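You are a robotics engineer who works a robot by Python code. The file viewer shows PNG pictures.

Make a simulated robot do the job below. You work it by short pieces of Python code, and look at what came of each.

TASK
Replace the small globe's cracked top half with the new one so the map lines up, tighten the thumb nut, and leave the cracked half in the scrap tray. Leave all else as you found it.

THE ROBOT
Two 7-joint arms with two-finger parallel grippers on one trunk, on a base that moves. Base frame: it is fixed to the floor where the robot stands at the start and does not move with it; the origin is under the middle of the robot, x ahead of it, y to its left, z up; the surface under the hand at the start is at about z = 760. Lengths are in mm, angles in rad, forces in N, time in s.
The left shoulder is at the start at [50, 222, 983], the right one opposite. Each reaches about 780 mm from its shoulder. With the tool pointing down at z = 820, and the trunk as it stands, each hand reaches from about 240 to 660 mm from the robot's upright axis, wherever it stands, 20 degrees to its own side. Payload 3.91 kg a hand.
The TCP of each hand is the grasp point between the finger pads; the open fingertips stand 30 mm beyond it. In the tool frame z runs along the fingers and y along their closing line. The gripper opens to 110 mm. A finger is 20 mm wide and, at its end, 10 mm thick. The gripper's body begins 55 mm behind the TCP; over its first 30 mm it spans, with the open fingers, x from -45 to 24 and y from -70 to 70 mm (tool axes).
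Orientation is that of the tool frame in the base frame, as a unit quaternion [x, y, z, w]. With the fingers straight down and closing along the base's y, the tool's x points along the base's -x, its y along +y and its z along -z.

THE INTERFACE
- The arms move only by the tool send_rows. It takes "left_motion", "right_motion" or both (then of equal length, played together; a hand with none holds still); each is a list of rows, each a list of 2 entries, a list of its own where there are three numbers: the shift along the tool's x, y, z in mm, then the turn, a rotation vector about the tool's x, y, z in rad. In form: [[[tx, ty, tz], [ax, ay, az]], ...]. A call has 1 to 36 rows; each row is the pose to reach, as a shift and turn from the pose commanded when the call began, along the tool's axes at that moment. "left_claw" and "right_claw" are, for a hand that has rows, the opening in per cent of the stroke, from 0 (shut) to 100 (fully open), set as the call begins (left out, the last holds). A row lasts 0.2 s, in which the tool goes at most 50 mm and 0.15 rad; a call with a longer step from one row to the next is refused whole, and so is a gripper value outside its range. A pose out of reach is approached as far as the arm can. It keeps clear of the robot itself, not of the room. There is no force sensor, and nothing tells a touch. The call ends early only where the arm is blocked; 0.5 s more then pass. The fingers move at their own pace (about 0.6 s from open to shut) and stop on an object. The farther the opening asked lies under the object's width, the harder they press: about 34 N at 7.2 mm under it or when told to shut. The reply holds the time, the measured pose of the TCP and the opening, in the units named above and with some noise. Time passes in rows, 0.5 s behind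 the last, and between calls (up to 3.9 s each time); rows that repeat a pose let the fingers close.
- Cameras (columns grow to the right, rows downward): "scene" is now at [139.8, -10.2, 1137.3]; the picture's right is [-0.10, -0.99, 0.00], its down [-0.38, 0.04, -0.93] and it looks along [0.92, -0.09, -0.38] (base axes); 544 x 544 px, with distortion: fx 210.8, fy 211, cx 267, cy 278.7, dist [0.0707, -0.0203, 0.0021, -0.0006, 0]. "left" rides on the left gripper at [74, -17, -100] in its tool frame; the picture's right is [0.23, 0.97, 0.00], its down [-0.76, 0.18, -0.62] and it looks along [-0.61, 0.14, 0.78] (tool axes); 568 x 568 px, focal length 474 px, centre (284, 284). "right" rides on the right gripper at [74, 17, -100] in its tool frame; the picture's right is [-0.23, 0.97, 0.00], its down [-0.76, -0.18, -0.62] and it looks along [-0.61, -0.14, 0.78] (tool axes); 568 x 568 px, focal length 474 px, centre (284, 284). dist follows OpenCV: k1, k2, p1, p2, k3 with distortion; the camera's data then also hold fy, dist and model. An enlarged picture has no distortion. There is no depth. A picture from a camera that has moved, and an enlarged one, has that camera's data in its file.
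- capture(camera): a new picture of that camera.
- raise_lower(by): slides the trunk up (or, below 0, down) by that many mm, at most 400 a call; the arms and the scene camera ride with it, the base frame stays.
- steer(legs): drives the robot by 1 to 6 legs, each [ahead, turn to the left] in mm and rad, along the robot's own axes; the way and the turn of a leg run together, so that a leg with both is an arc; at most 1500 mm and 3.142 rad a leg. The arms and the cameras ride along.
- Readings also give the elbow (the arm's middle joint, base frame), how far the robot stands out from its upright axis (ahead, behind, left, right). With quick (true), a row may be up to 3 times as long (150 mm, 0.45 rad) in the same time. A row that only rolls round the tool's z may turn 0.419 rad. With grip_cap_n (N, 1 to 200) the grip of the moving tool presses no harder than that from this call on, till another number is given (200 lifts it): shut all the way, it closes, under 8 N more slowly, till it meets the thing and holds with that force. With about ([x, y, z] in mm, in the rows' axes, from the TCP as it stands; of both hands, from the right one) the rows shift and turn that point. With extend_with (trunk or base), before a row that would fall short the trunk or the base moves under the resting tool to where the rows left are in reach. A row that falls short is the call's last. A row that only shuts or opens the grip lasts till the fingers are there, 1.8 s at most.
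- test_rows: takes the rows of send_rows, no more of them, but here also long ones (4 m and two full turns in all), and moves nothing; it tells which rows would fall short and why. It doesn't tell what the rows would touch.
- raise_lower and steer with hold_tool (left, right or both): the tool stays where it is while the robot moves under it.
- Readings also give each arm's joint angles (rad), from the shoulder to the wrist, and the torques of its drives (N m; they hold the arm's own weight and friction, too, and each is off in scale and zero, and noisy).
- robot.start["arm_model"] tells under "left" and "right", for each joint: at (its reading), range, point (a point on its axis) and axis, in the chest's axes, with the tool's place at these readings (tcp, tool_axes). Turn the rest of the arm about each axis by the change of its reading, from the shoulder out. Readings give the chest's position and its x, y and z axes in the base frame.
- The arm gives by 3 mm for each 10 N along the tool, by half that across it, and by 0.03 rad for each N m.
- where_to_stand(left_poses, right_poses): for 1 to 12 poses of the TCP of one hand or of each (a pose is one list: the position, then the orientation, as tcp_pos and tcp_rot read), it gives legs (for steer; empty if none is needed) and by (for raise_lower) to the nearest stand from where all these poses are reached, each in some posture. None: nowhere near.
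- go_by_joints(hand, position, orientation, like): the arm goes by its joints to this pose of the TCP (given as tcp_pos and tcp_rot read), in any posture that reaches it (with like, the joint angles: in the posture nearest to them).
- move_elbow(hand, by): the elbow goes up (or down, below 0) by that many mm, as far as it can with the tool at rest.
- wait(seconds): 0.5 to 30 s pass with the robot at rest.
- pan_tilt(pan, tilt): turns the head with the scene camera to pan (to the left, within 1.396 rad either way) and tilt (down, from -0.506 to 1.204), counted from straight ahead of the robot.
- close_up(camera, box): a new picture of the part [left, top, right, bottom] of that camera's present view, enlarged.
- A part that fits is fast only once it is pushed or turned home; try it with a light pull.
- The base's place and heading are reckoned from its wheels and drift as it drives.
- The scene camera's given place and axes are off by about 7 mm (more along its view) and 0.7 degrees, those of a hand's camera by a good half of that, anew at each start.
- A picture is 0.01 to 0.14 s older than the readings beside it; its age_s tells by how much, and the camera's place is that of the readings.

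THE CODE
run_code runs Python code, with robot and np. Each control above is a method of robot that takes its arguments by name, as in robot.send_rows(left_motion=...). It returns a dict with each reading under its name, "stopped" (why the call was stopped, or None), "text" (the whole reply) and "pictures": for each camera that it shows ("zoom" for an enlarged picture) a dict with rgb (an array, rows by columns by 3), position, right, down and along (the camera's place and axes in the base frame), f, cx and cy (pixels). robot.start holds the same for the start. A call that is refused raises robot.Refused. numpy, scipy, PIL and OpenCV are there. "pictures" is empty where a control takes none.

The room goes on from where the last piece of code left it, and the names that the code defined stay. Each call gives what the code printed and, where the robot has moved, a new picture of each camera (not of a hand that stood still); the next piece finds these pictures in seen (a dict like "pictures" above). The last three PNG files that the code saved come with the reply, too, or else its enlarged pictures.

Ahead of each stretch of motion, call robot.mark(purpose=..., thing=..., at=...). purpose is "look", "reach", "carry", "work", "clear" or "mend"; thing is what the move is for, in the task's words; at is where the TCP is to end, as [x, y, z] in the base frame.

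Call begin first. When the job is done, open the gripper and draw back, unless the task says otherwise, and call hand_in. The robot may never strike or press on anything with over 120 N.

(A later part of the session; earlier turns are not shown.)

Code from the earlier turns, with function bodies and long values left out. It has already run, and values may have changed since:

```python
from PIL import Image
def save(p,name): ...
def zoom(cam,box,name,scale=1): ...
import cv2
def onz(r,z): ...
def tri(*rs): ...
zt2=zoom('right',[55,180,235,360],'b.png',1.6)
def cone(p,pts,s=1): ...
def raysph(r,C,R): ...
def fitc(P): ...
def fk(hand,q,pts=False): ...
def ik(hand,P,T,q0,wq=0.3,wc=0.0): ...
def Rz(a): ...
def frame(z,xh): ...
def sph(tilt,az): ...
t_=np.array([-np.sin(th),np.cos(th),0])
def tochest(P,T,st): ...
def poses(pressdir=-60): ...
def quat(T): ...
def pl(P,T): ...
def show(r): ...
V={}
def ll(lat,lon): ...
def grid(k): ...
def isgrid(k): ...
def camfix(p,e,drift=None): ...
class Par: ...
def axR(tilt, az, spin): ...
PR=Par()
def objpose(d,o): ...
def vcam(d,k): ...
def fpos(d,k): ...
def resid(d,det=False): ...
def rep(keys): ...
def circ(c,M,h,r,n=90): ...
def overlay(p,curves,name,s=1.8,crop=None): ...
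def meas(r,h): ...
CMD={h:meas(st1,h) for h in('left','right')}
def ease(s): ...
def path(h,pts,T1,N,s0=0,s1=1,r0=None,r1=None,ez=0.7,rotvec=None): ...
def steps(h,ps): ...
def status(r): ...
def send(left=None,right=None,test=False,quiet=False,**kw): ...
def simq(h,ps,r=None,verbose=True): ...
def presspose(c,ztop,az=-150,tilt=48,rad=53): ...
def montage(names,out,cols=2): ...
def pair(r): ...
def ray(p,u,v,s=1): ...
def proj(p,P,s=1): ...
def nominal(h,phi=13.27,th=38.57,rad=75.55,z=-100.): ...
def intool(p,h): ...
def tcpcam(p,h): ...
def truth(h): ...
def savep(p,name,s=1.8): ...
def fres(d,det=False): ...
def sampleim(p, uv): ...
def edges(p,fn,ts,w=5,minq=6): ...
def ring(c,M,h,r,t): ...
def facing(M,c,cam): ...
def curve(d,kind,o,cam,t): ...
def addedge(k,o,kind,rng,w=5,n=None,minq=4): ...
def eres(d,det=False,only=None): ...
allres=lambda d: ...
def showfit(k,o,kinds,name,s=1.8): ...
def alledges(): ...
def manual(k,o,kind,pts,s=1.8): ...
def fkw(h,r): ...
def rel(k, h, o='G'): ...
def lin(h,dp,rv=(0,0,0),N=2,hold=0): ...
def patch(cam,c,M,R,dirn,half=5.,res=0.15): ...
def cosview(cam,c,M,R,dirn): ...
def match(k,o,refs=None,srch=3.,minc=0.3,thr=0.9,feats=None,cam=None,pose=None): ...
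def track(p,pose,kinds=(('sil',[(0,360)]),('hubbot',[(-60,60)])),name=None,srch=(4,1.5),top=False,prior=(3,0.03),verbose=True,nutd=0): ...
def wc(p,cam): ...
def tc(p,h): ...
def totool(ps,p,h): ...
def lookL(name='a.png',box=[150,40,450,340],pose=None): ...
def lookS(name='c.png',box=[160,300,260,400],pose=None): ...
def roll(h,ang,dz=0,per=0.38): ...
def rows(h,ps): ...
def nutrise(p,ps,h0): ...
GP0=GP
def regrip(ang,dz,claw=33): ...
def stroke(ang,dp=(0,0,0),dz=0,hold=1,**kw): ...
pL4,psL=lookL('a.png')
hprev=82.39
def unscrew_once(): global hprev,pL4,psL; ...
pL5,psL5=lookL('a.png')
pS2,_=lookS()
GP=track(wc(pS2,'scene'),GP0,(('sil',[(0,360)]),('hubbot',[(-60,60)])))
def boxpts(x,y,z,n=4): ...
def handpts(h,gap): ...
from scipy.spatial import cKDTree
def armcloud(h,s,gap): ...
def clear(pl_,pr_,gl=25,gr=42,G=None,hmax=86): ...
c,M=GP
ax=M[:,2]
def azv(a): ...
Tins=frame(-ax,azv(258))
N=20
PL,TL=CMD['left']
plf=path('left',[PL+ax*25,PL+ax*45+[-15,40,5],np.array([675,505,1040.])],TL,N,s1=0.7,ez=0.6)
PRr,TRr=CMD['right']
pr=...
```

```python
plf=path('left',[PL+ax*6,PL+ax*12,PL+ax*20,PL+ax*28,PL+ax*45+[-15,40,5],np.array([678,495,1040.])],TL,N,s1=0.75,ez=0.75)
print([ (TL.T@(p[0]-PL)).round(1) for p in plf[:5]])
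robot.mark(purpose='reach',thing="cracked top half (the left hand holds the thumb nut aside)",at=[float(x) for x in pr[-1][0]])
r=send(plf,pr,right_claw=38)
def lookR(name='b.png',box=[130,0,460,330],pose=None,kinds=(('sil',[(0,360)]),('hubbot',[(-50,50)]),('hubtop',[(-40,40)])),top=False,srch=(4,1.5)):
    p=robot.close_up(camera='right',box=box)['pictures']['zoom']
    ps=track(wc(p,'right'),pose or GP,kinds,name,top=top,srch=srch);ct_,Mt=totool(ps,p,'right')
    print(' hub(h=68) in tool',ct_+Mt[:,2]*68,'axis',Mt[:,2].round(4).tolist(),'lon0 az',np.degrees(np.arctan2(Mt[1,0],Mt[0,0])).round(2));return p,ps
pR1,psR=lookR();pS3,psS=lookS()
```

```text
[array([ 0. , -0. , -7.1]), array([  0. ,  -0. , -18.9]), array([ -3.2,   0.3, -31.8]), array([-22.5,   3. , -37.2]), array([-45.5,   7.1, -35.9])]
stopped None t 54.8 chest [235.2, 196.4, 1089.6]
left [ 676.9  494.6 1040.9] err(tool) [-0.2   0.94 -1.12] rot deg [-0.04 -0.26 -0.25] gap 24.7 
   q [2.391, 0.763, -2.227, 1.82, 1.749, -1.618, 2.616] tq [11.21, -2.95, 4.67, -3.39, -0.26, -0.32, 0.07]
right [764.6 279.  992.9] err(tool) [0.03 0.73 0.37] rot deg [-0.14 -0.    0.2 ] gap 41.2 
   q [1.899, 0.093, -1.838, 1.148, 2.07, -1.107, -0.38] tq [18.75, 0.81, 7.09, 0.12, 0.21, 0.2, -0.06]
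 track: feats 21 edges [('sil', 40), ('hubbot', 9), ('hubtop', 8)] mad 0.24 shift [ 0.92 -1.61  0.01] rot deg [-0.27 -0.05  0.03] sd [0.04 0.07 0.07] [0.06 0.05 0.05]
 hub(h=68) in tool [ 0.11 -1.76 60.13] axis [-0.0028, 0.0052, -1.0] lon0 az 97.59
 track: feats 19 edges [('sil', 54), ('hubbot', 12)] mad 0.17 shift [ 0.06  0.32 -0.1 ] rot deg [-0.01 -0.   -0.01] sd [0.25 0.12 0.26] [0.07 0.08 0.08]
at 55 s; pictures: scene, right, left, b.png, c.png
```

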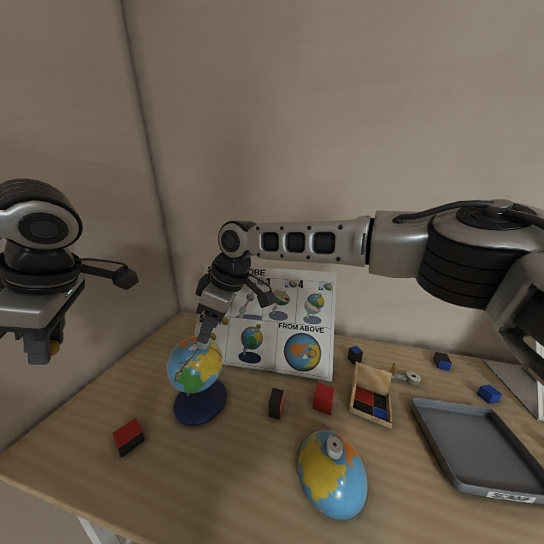

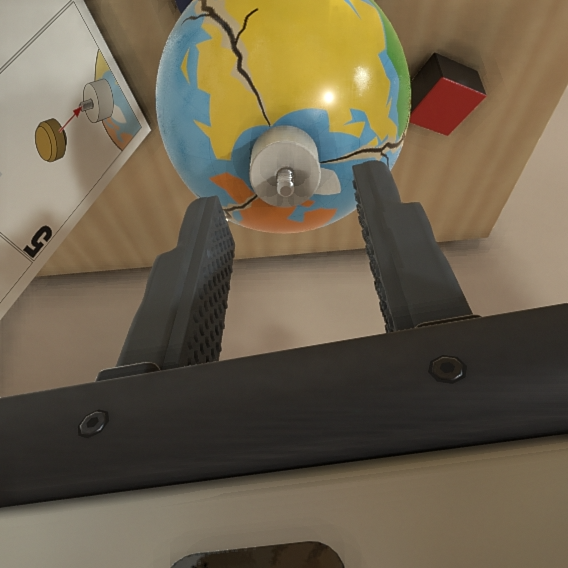

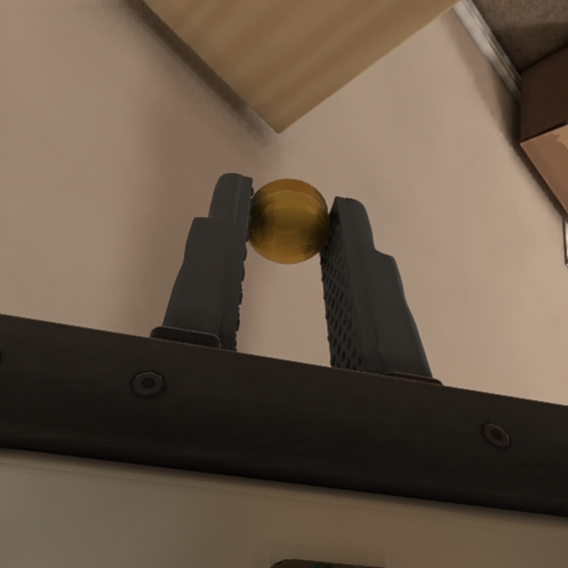

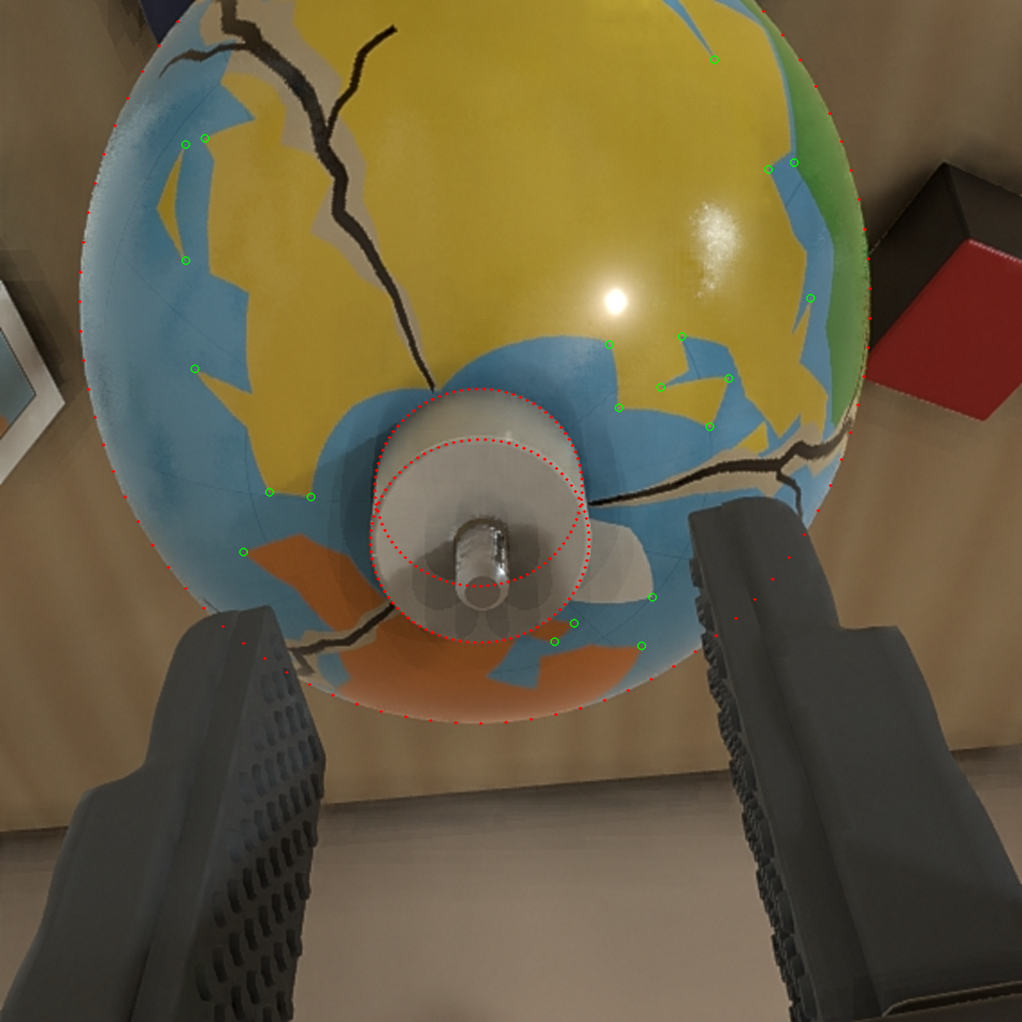

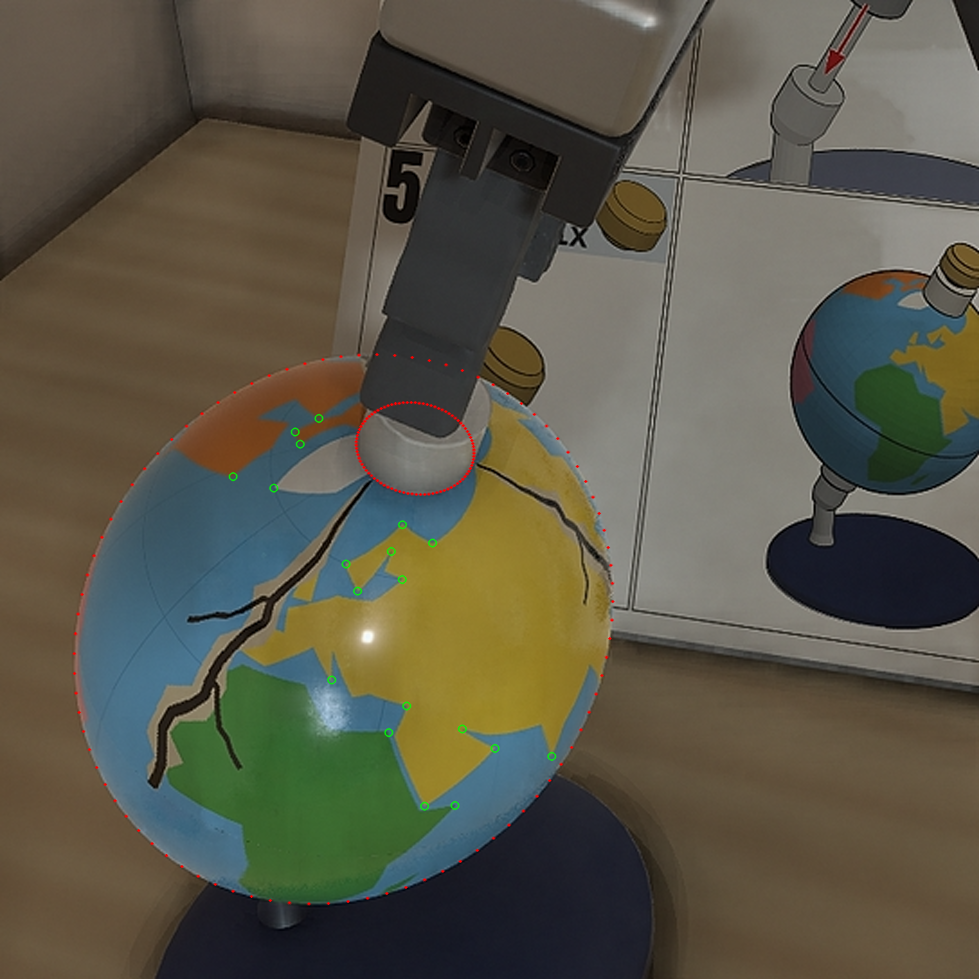

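```python
pz=zoom('right',[245,140,330,225],'a.png',1.6)
cam=wc(pz,'right');c,M=psR
im=np.array(Image.open('a.png'))
for h_,r_ in((74,3.3),(86,3),(88,2)):
    for u,v in proj(cam,circ(c,M,h_,r_,30),1.6): cv2.circle(im,(int(u),int(v)),1,(255,0,0),-1)
Image.fromarray(im).save('a.png')
GPA=psS
P,T=CMD['right']
pr=path('right',[P+T@np.array([0.1,-1.4,36.6])],T,5,ez=0.9)
robot.mark(purpose='reach',thing="cracked top half",at=[float(x) for x in pr[-1][0]])
r=send(right=pr)
pR2,psR=lookR()
```

```text
stopped None t 56.3 chest [235.2, 196.3, 1089.9]
left [ 676.8  494.6 1040.8] err(tool) [-0.19  1.06 -1.04] rot deg [-0.04 -0.26 -0.25] gap 24.7 
   q [2.389, 0.763, -2.229, 1.82, 1.749, -1.618, 2.616] tq [10.94, -3.3, 4.55, -3.72, -0.29, -0.24, 0.06]
right [769.5 291.3 959.8] err(tool) [ 0.97  1.51 -0.6 ] rot deg [-0.14 -0.    0.2 ] gap 41.2 
   q [1.841, 0.042, -1.878, 1.101, 2.059, -1.049, -0.394] tq [18.75, 0.47, 6.48, 0.16, 0.18, 0.16, 0.02]
 track: feats 14 edges [('sil', 39), ('hubbot', 10), ('hubtop', 7)] mad 0.26 shift [ 0.8  -1.09 -0.48] rot deg [-0.2  -0.22  0.16] sd [0.04 0.05 0.06] [0.05 0.05 0.05]
 hub(h=68) in tool [-0.79 -0.93 23.69] axis [-0.0018, 0.0061, -1.0] lon0 az 97.62
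at 56 s; pictures: scene, right, a.png, b.png
```

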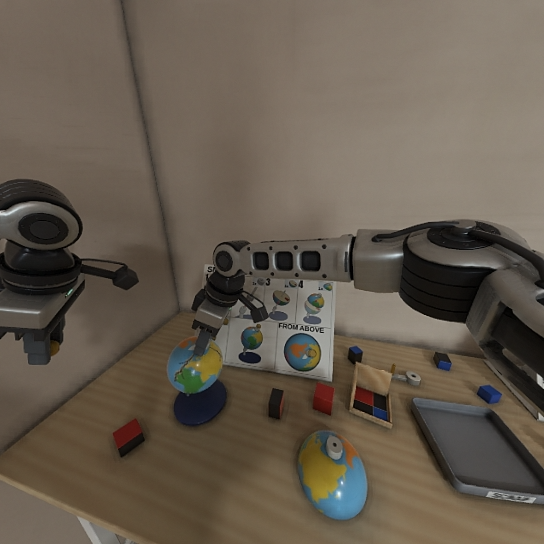

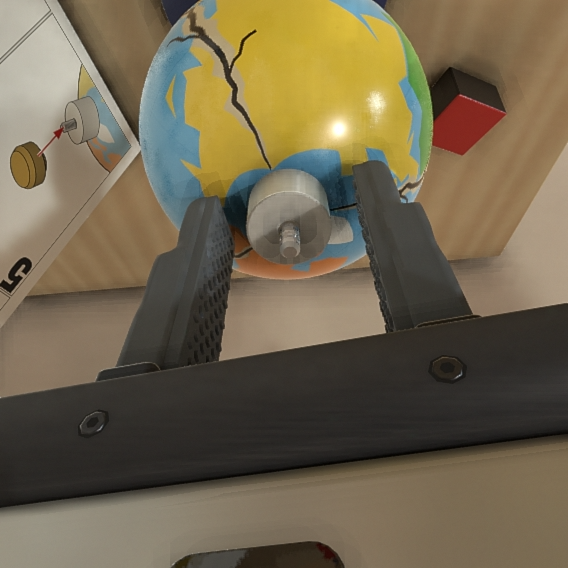

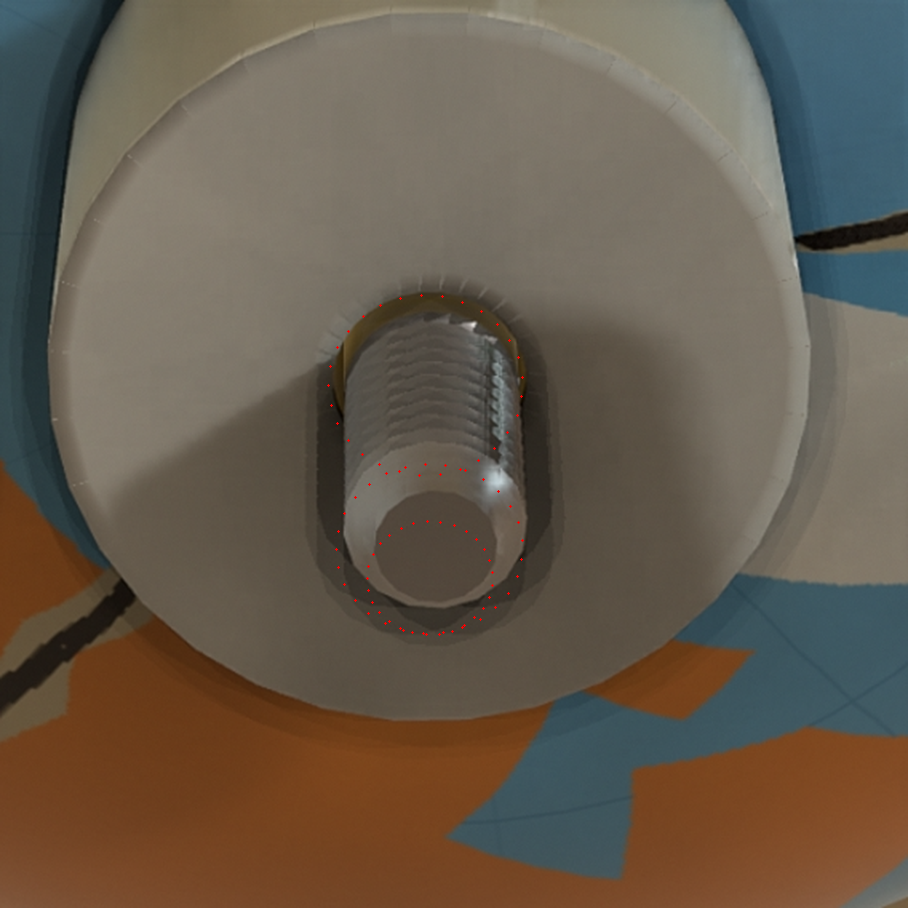

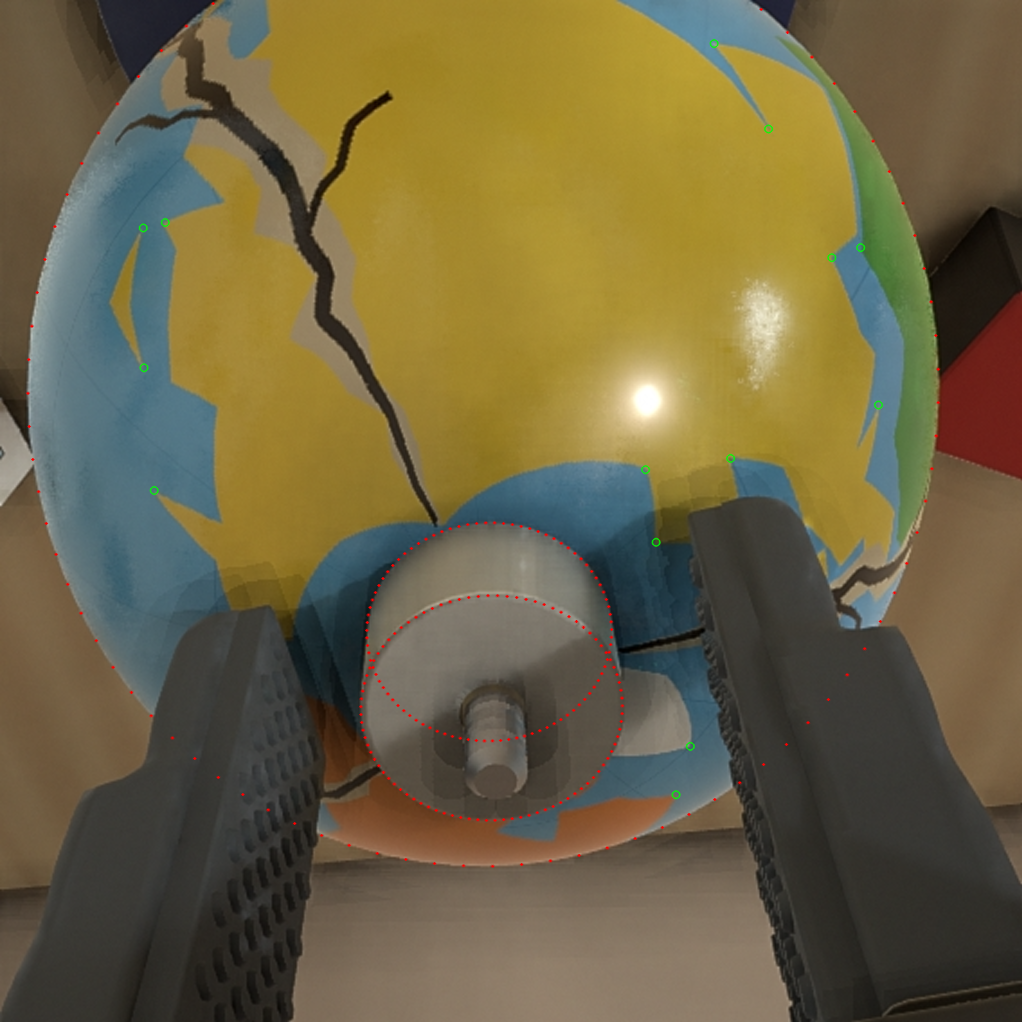

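```python
r=send(right=lin('right',[-0.7,-0.7,0],[0.004,0.001,0],N=1,hold=1),right_claw=0)
pR3,psR3=lookR(None);pS4,psS4=lookS(None)
SEAT=(CMD['right'][0].copy(),CMD['right'][1].copy());INH_old=totool(psR3,pR3,'right')
P,T=CMD['right'];ax=GPA[1][:,2]
robot.mark(purpose='carry',thing="cracked top half",at=[float(x) for x in P+ax*100])
r=send(right=path('right',[P+ax*25],T,5,ez=0.8))
def held(h='right',inh=None,p=None):
    p=p or robot.capture(camera=h)['pictures'][h];P,T=tcpcam(p,h);inh=inh or INH;return P+T@inh[0],T@inh[1]
INH=INH_old
pR4,psR4=lookR(pose=held(),top=True)
pS5=robot.close_up(camera='scene',box=[160,300,260,400])['pictures']['zoom']
psS5=track(wc(pS5,'scene'),held(),(('sil',[(0,360)]),('hubbot',[(-60,60)])),'c.png',top=True)
print('held in globe frame',GPA[1].T@(psS5[0]-GPA[0]),(GPA[1].T@psS5[1])[:,2].round(4).tolist())
```

```text
stopped None t 56.9 chest [235.1, 196.4, 1089.9]
left [ 676.7  494.6 1040.9] err(tool) [-0.25  1.14 -1.14] rot deg [-0.04 -0.26 -0.25] gap 24.7 
   q [2.389, 0.763, -2.229, 1.82, 1.749, -1.618, 2.616] tq [10.93, -3.51, 4.74, -3.58, -0.31, -0.24, 0.07]
right [769.5 291.3 960.6] err(tool) [ 1.36  2.16 -1.35] rot deg [-0.25 -0.08  0.01] gap 24.6 
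   q [1.843, 0.042, -1.876, 1.101, 2.056, -1.049, -0.394] tq [18.05, 0.38, 6.4, -0.66, -0.09, 0.4, -0.08]
 track: feats 14 edges [('sil', 40), ('hubbot', 10), ('hubtop', 8)] mad 0.26 shift [2.22 0.37 1.65] rot deg [-0.35 -0.44 -0.15] sd [0.04 0.05 0.06] [0.06 0.05 0.05]
 hub(h=68) in tool [-0.7  -0.15 24.25] axis [-0.0039, 0.0104, -0.9999] lon0 az 97.87
 track: feats 19 edges [('sil', 53), ('hubbot', 1)] mad 0.29 shift [-0.29  0.25  0.52] rot deg [-0.21 -0.04 -0.11] sd [0.28 0.13 0.31] [0.08 0.1  0.08]
stopped None t 58.4 chest [235.3, 196.4, 1089.9]
left [ 676.9  494.6 1040.9] err(tool) [-0.2   0.94 -1.12] rot deg [-0.04 -0.26 -0.25] gap 24.7 
   q [2.389, 0.763, -2.227, 1.82, 1.749, -1.618, 2.616] tq [10.9, -3.47, 4.54, -3.61, -0.3, -0.24, 0.05]
right [767.3 283.2 983.6] err(tool) [ 0.02  1.51 -0.78] rot deg [-0.25 -0.08  0.01] gap 24.5 
   q [1.878, 0.075, -1.85, 1.127, 2.063, -1.091, -0.389] tq [20.79, 1.27, 7.01, -0.88, -0.08, 0.67, -0.01]
 track: feats 14 edges [('sil', 37), ('hubbot', 10), ('hubtop', 7)] mad 0.24 shift [-0.11  0.   -0.02] rot deg [0.02 0.09 0.04] sd [0.04 0.06 0.06] [0.06 0.05 0.05]
 hub(h=68) in tool [-0.67 -0.15 24.25] axis [-0.0038, 0.0087, -1.0] lon0 az 97.87
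 track: feats 19 edges [('sil', 25), ('hubbot', 2)] mad 0.3 shift [-1.2   2.67  0.53] rot deg [0.39 0.31 0.11] sd [0.45 0.18 0.32] [0.1  0.14 0.12]
held in globe frame [-0.88 -0.41 23.94] [0.0038, -0.0023, 1.0]
at 58 s; pictures: scene, right, b.png, c.png
```

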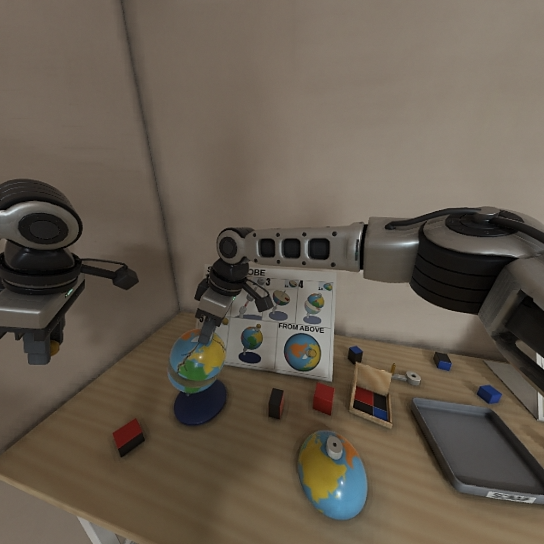

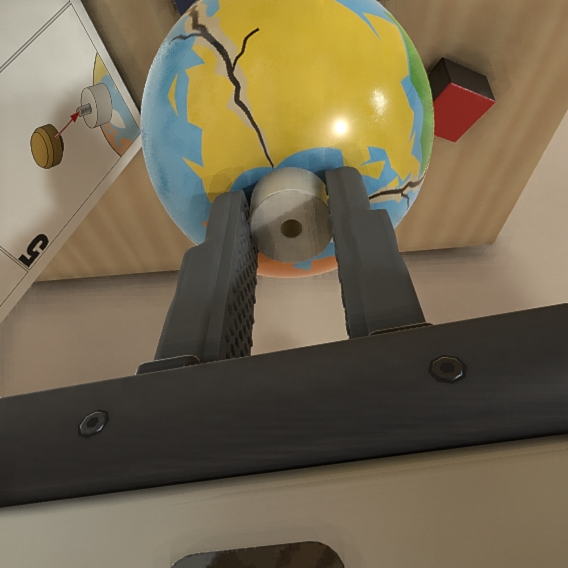

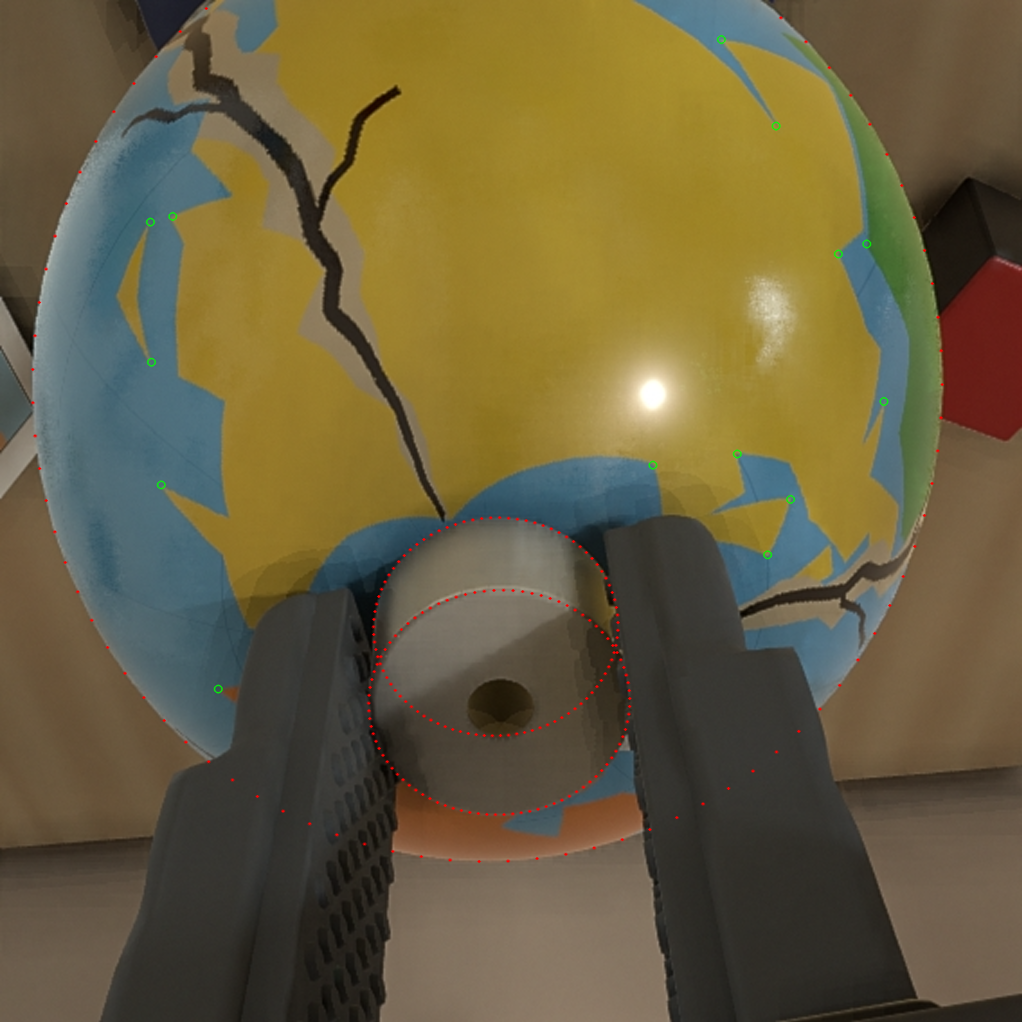

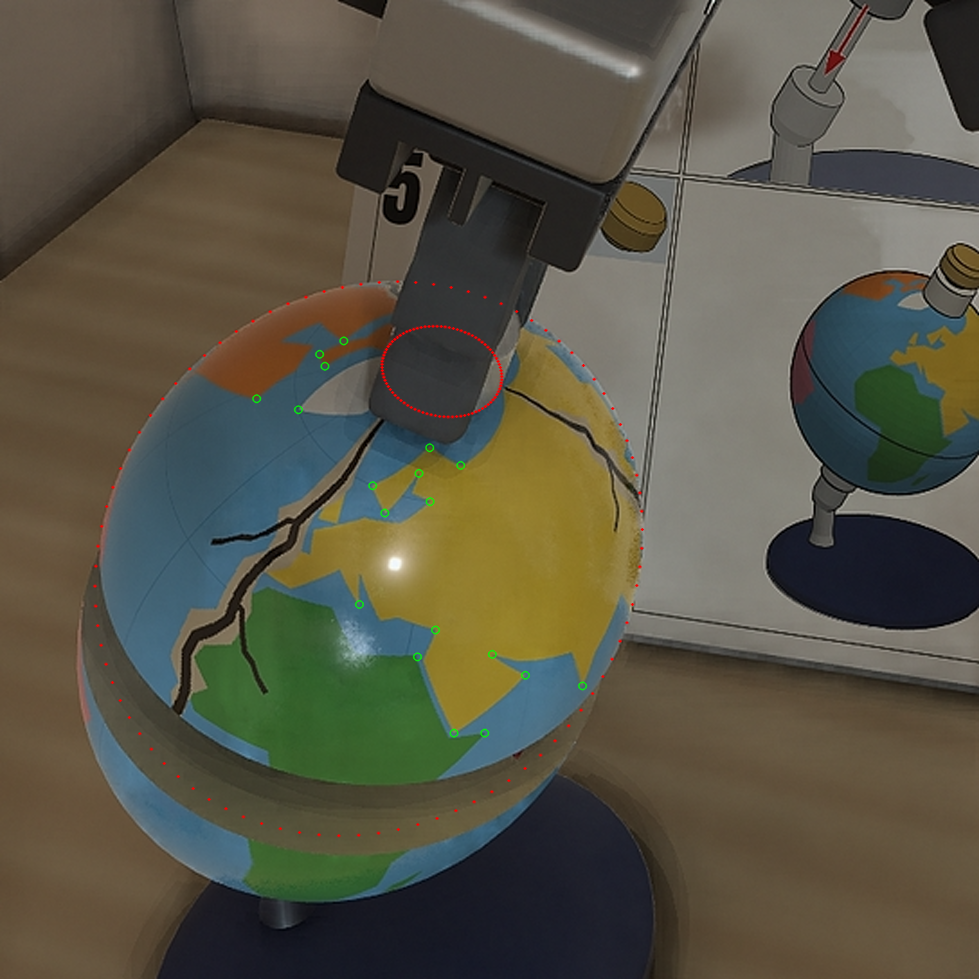

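```python
P,T=CMD['right']
r=send(right=path('right',[P+ax*74],T,8,ez=0.7))
OFF=(CMD['right'][0].copy(),CMD['right'][1].copy())
REFR=robot.capture(camera='right')['pictures']['right']
pR5,psR5=lookR(None,pose=held(),top=True)
pS6=robot.close_up(camera='scene',box=[155,290,265,400])['pictures']['zoom']
psS6=track(wc(pS6,'scene'),held(),(('sil',[(0,360)]),('rim',[(-70,70)])),'c.png',top=True)
print('held in globe frame',GPA[1].T@(psS6[0]-GPA[0]),(GPA[1].T@psS6[1])[:,2].round(4).tolist())
pT=zoom('scene',[400,385,544,529],'a.png',1.6)
c0=camfix(zt2,PR.v['cr'],PR.v['drift'])
for uv in [(770,210),(42,210),(820,735)]: print('tray R',onz(ray(c0,*uv,1.6),782))
```

```text
stopped None t 60.4 chest [235.3, 196.4, 1089.9]
left [ 676.9  494.6 1040.9] err(tool) [-0.2   0.94 -1.12] rot deg [-0.04 -0.26 -0.25] gap 24.7 
   q [2.389, 0.763, -2.229, 1.82, 1.749, -1.618, 2.616] tq [10.96, -3.4, 4.67, -3.46, -0.31, -0.25, 0.03]
right [ 757.9  255.4 1050.6] err(tool) [0.45 1.65 0.07] rot deg [ 0.03 -0.02  0.12] gap 24.5 
   q [1.995, 0.161, -1.792, 1.176, 2.115, -1.206, -0.393] tq [17.66, 0.43, 6.56, -0.85, 0.24, 0.24, -0.01]
 track: feats 15 edges [('sil', 36), ('hubbot', 10), ('hubtop', 6)] mad 0.31 shift [-0.17 -0.07 -0.12] rot deg [-0.1   0.19  0.03] sd [0.04 0.06 0.08] [0.08 0.05 0.05]
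 hub(h=68) in tool [-0.72 -0.19 24.31] axis [-0.0063, 0.0075, -1.0] lon0 az 97.9
 track: feats 19 edges [('sil', 26), ('rim', 24)] mad 0.27 shift [-1.17  0.97 -0.46] rot deg [0.25 0.49 0.13] sd [0.27 0.11 0.21] [0.08 0.13 0.1 ]
held in globe frame [-2.48 -1.05 98.38] [0.0061, -0.0009, 1.0]
tray R [ 579.44 -140.21  782.  ]
tray R [ 543.54 -297.82  782.  ]
tray R [ 733.69 -177.88  782.  ]
at 60 s; pictures: scene, right, c.png, a.png
```

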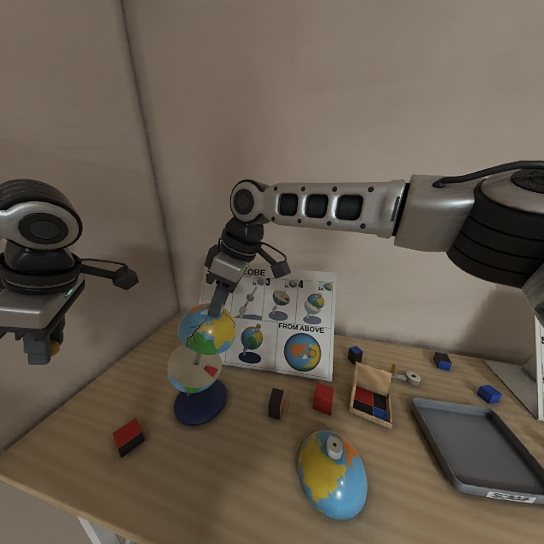

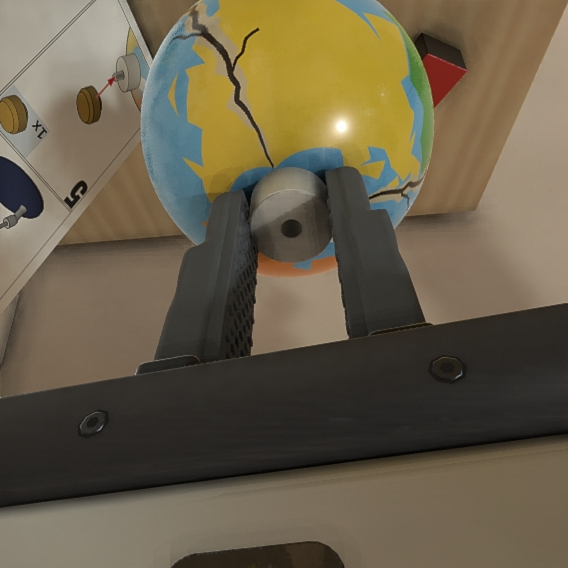

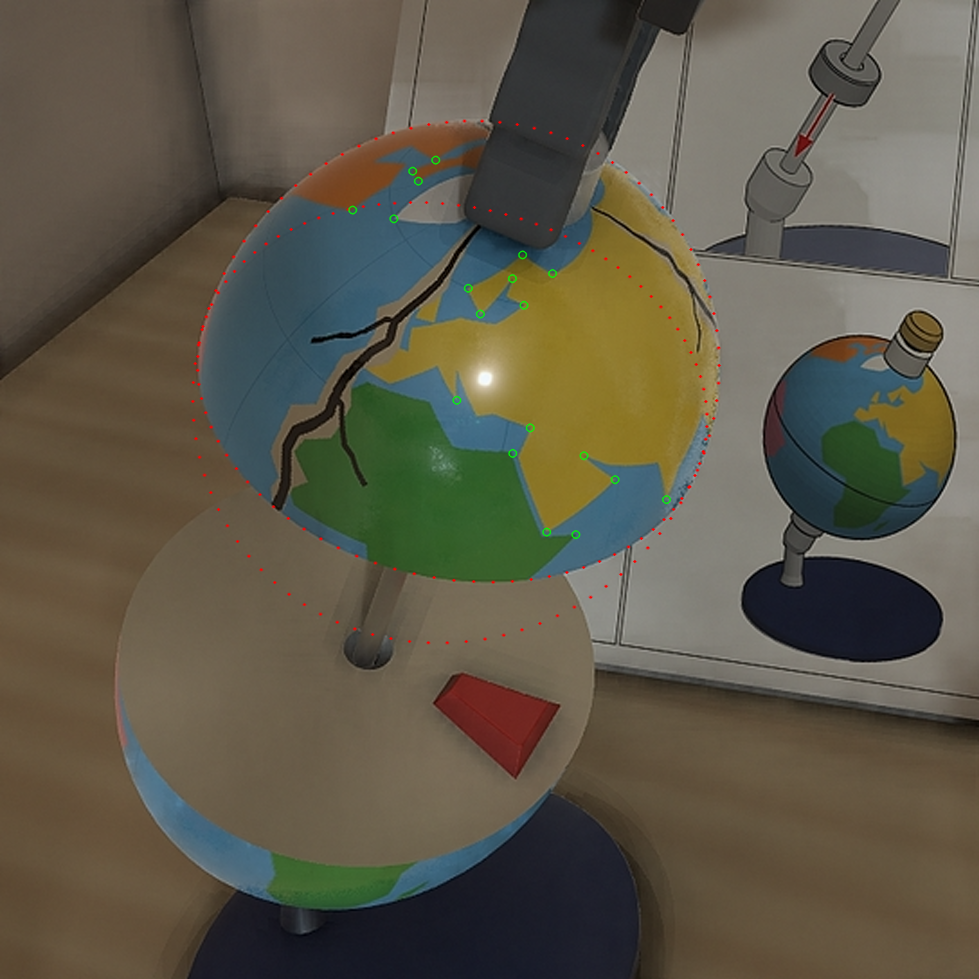

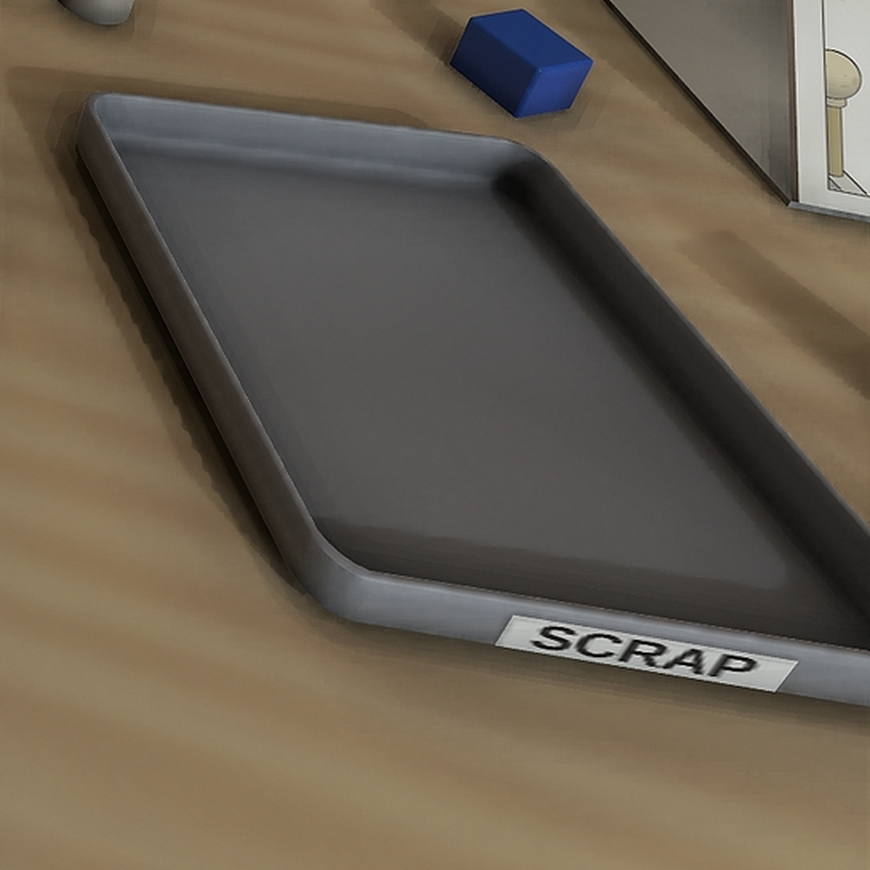

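```python
cs_=wc(pT,'scene')
Q=[onz(ray(cs_,*uv,1.6),781) for uv in [(92,97),(530,146),(335,565)]];print(Q,(Q[1]+Q[2])/2)
TRc=(np.array([638.6,-238,0])+(Q[1]+Q[2])/2*[1,1,0])/2;print(TRc)
Tt=frame([0,0,-1],azv(190))
def handfor(cw,Mz,T,inh=None):
    inh=inh or INH; return cw-T@inh[0]
Pt=handfor(TRc+[0,0,768],None,Tt)
P,T=CMD['right']
pr=path('right',[P+ax*6+[-3,-22,4],np.array([715,130,1055.]),np.array([660,-110,1000.]),Pt+[0,8,70],Pt+[0,0,30],Pt],Tt,24,r0=0.1,r1=0.8,ez=0.8)
tip=GPA[0]+ax*86
for P_,T_ in pr[:6]:
    cw=P_+T_@INH[0];Mw=T_@INH[1];print(P_.round(),'tip in half frame',(Mw.T@(tip-cw)).round(1))
print(steps('right',pr));a_=simq('right',pr,verbose=False);print(a_[-1][0],a_[-1][1])
robot.mark(purpose='carry',thing="cracked top half",at=[float(x) for x in Pt])
```

```text
[array([ 732.32, -181.54,  781.  ]), array([ 697.75, -335.63,  781.  ]), array([ 578.49, -143.88,  781.  ])] [ 638.12 -239.76  781.  ]
[ 638.36 -238.88    0.  ]
[ 759.  249. 1054.] tip in half frame [  4.9  -3.7 -18.2]
[ 757.  238. 1059.] tip in half frame [  7.1 -11.9 -27.1]
[ 754.  223. 1060.] tip in half frame [ 10.4 -26.2 -33.6]
[ 747.  204. 1060.] tip in half frame [ 14.8 -45.8 -39.8]
[ 738.  183. 1059.] tip in half frame [ 20.7 -69.6 -46. ]
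[ 726.  159. 1057.] tip in half frame [ 30.3 -96.5 -51.5]
(np.float64(36.150311467845874), 0.08954016259999896)
[ 1.53  1.41 -1.66  1.73  1.55 -1.45  0.16] [ 361.61 -314.18 1085.59]
at 60 s; pictures: none, as the robot has not moved
```

```python
r=send(right=pr)
pR6,psR6=lookR(None,pose=held(),top=True);print(psR6[0])
pS7=robot.close_up(camera='scene',box=[400,375,544,519])['pictures']['zoom']
psS7=track(wc(pS7,'scene'),held(),(('sil',[(0,360)]),('rim',[(-70,70)])),'c.png',top=True);print(psS7[0],psS7[1][:,2].round(3))
V['s8g']=zoom('scene',[160,325,240,405],'a.png',1.8)
```

```text
stopped None t 65.6 chest [235.5, 197.0, 1088.3]
left [ 677.1  494.7 1040.6] err(tool) [-0.14  0.8  -0.78] rot deg [-0.04 -0.26 -0.25] gap 24.7 
   q [2.393, 0.761, -2.227, 1.817, 1.752, -1.621, 2.613] tq [10.76, -3.7, 4.56, -3.47, -0.31, -0.25, 0.03]
right [ 633.9 -238.5  859.5] err(tool) [3.9  0.29 0.74] rot deg [ 0.24 -0.09  0.02] gap 24.5 
   q [2.04, 1.391, -2.227, 1.745, 1.614, -1.365, 0.164] tq [8.77, -3.86, 7.5, 1.07, 0.1, -0.09, -0.02]
 track: feats 15 edges [('sil', 37), ('hubbot', 10), ('hubtop', 8)] mad 0.22 shift [-0.14  0.17  0.01] rot deg [ 0.17  0.1  -0.04] sd [0.05 0.03 0.07] [0.05 0.06 0.04]
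 hub(h=68) in tool [-0.67 -0.18 24.24] axis [-0.0051, 0.0072, -1.0] lon0 az 97.91
[ 635.85 -239.42  768.12]
 track: feats 18 edges [('sil', 26), ('rim', 23)] mad 0.15 shift [-0.67  0.96 -0.06] rot deg [ 0.06  0.09 -0.03] sd [0.19 0.34 0.32] [0.13 0.1  0.08]
[ 635.31 -238.63  768.05] [0.   0.01 1.  ]
at 66 s; pictures: scene, right, c.png, a.png
```

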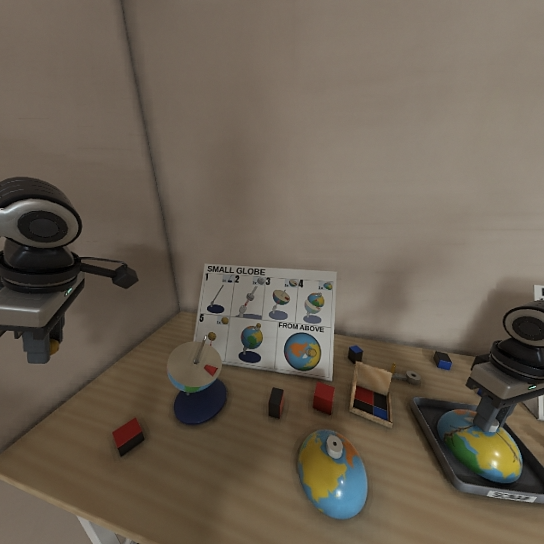

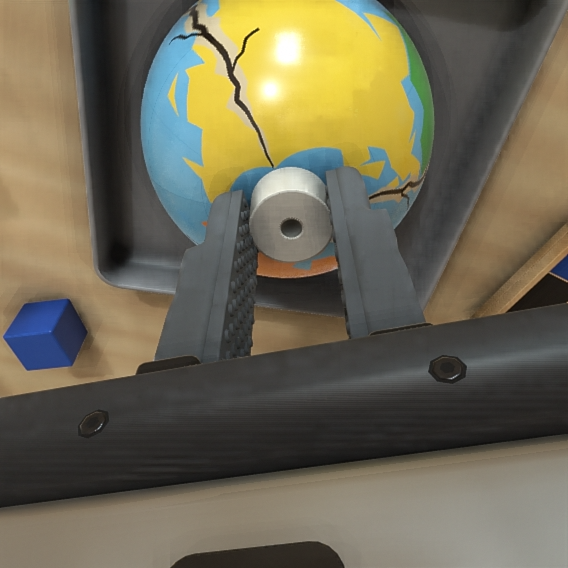

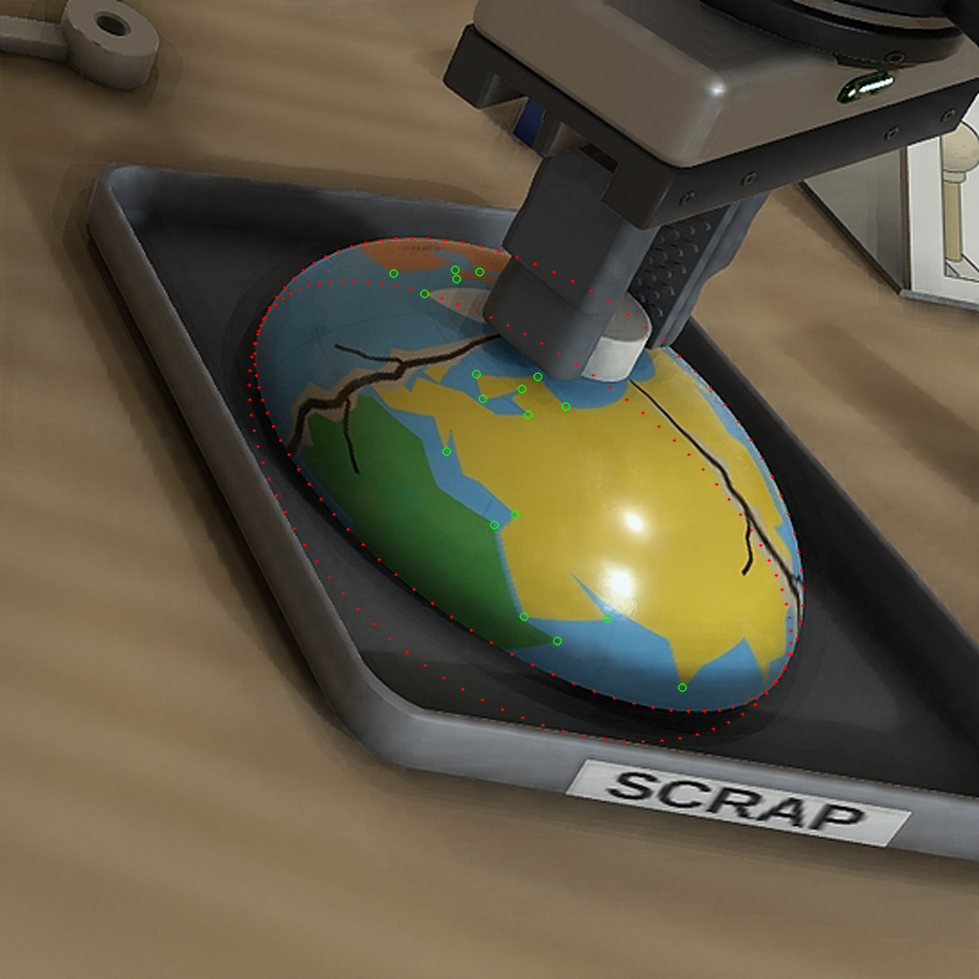

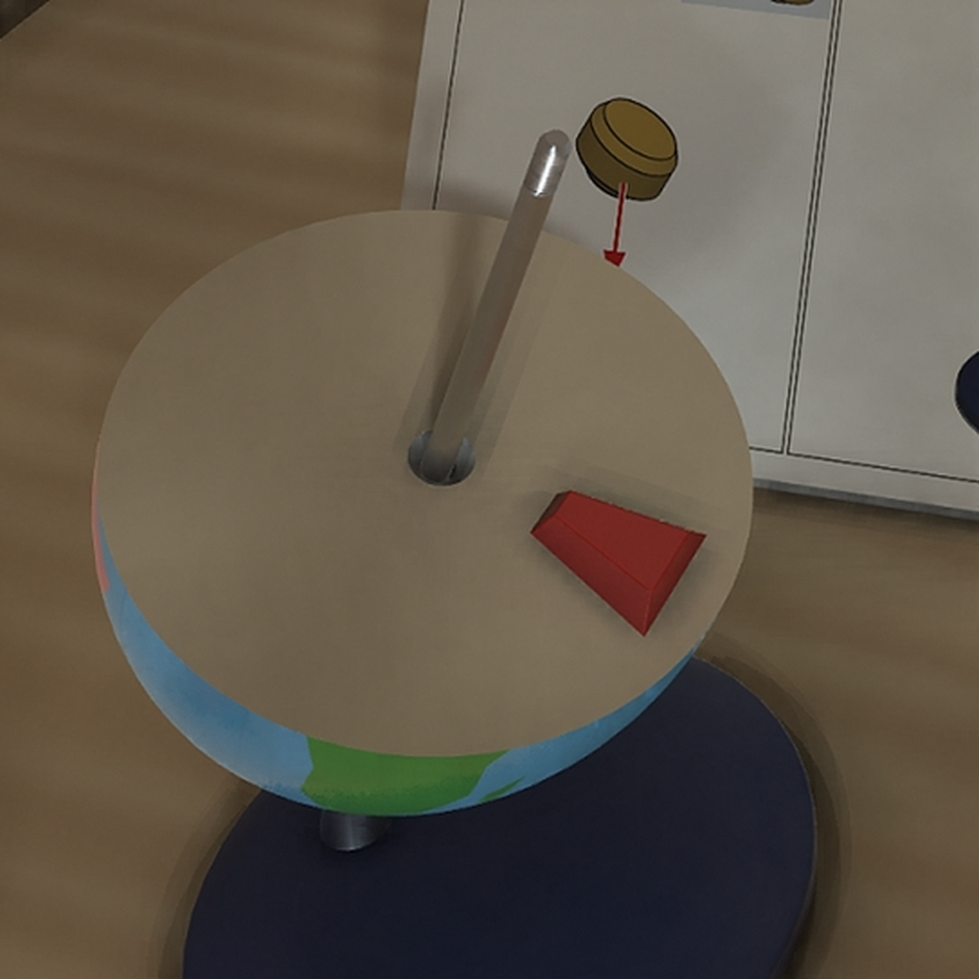

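```python
P,T=CMD['right']
robot.mark(purpose='carry',thing="cracked top half",at=[float(x) for x in P-[0,0,5.5]])
r=send(right=path('right',[P-[0,0,5.5]],T,2))
pS7=robot.close_up(camera='scene',box=[400,375,544,519])['pictures']['zoom']
psS7=track(wc(pS7,'scene'),held(),(('sil',[(0,360)]),('rim',[(-70,70)])),None,top=True);print(psS7[0],psS7[1][:,2].round(3))
NP=objpose(PR.v,'N')
pS8=robot.close_up(camera='scene',box=[283,422,383,522])['pictures']['zoom']
NP2=track(wc(pS8,'scene'),NP,(('sil',[(0,360)]),('rim',[(-60,60)]),('hubtop',[(0,360)]),('hubbot',[(-60,60)])),'c.png',top=True);print(NP2[0],NP2[1].round(3))
```

```text
stopped None t 66.1 chest [235.3, 197.1, 1088.4]
left [ 676.9  494.8 1040.7] err(tool) [-0.32  0.95 -0.86] rot deg [-0.04 -0.26 -0.25] gap 24.7 
   q [2.393, 0.761, -2.227, 1.817, 1.752, -1.621, 2.613] tq [10.77, -3.6, 4.64, -3.64, -0.34, -0.23, 0.07]
right [ 634.  -238.3  856.8] err(tool) [ 3.76  0.47 -2.06] rot deg [ 0.11  0.01 -0.1 ] gap 24.5 
   q [2.03, 1.389, -2.229, 1.742, 1.614, -1.353, 0.162] tq [7.69, -3.62, 6.74, 1.27, 0.22, 0.1, -0.03]
 track: feats 18 edges [('sil', 25), ('rim', 22)] mad 0.14 shift [-0.81  0.71  0.8 ] rot deg [ 0.05  0.09 -0.1 ] sd [0.19 0.34 0.33] [0.13 0.1  0.08]
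[ 635.05 -238.68  764.42] [0.   0.01 1.  ]
 track: feats 19 edges [('sil', 33), ('rim', 19), ('hubtop', 35), ('hubbot', 12)] mad 0.19 shift [-0.25  0.19  0.15] rot deg [ 0.11  0.12 -0.03] sd [0.1  0.07 0.18] [0.06 0.05 0.06]
[616.39  58.82 759.79] [[ 0.86 -0.51  0.  ]
 [ 0.51  0.86 -0.  ]
 [-0.    0.    1.  ]]
at 66 s; pictures: scene, right, c.png
```

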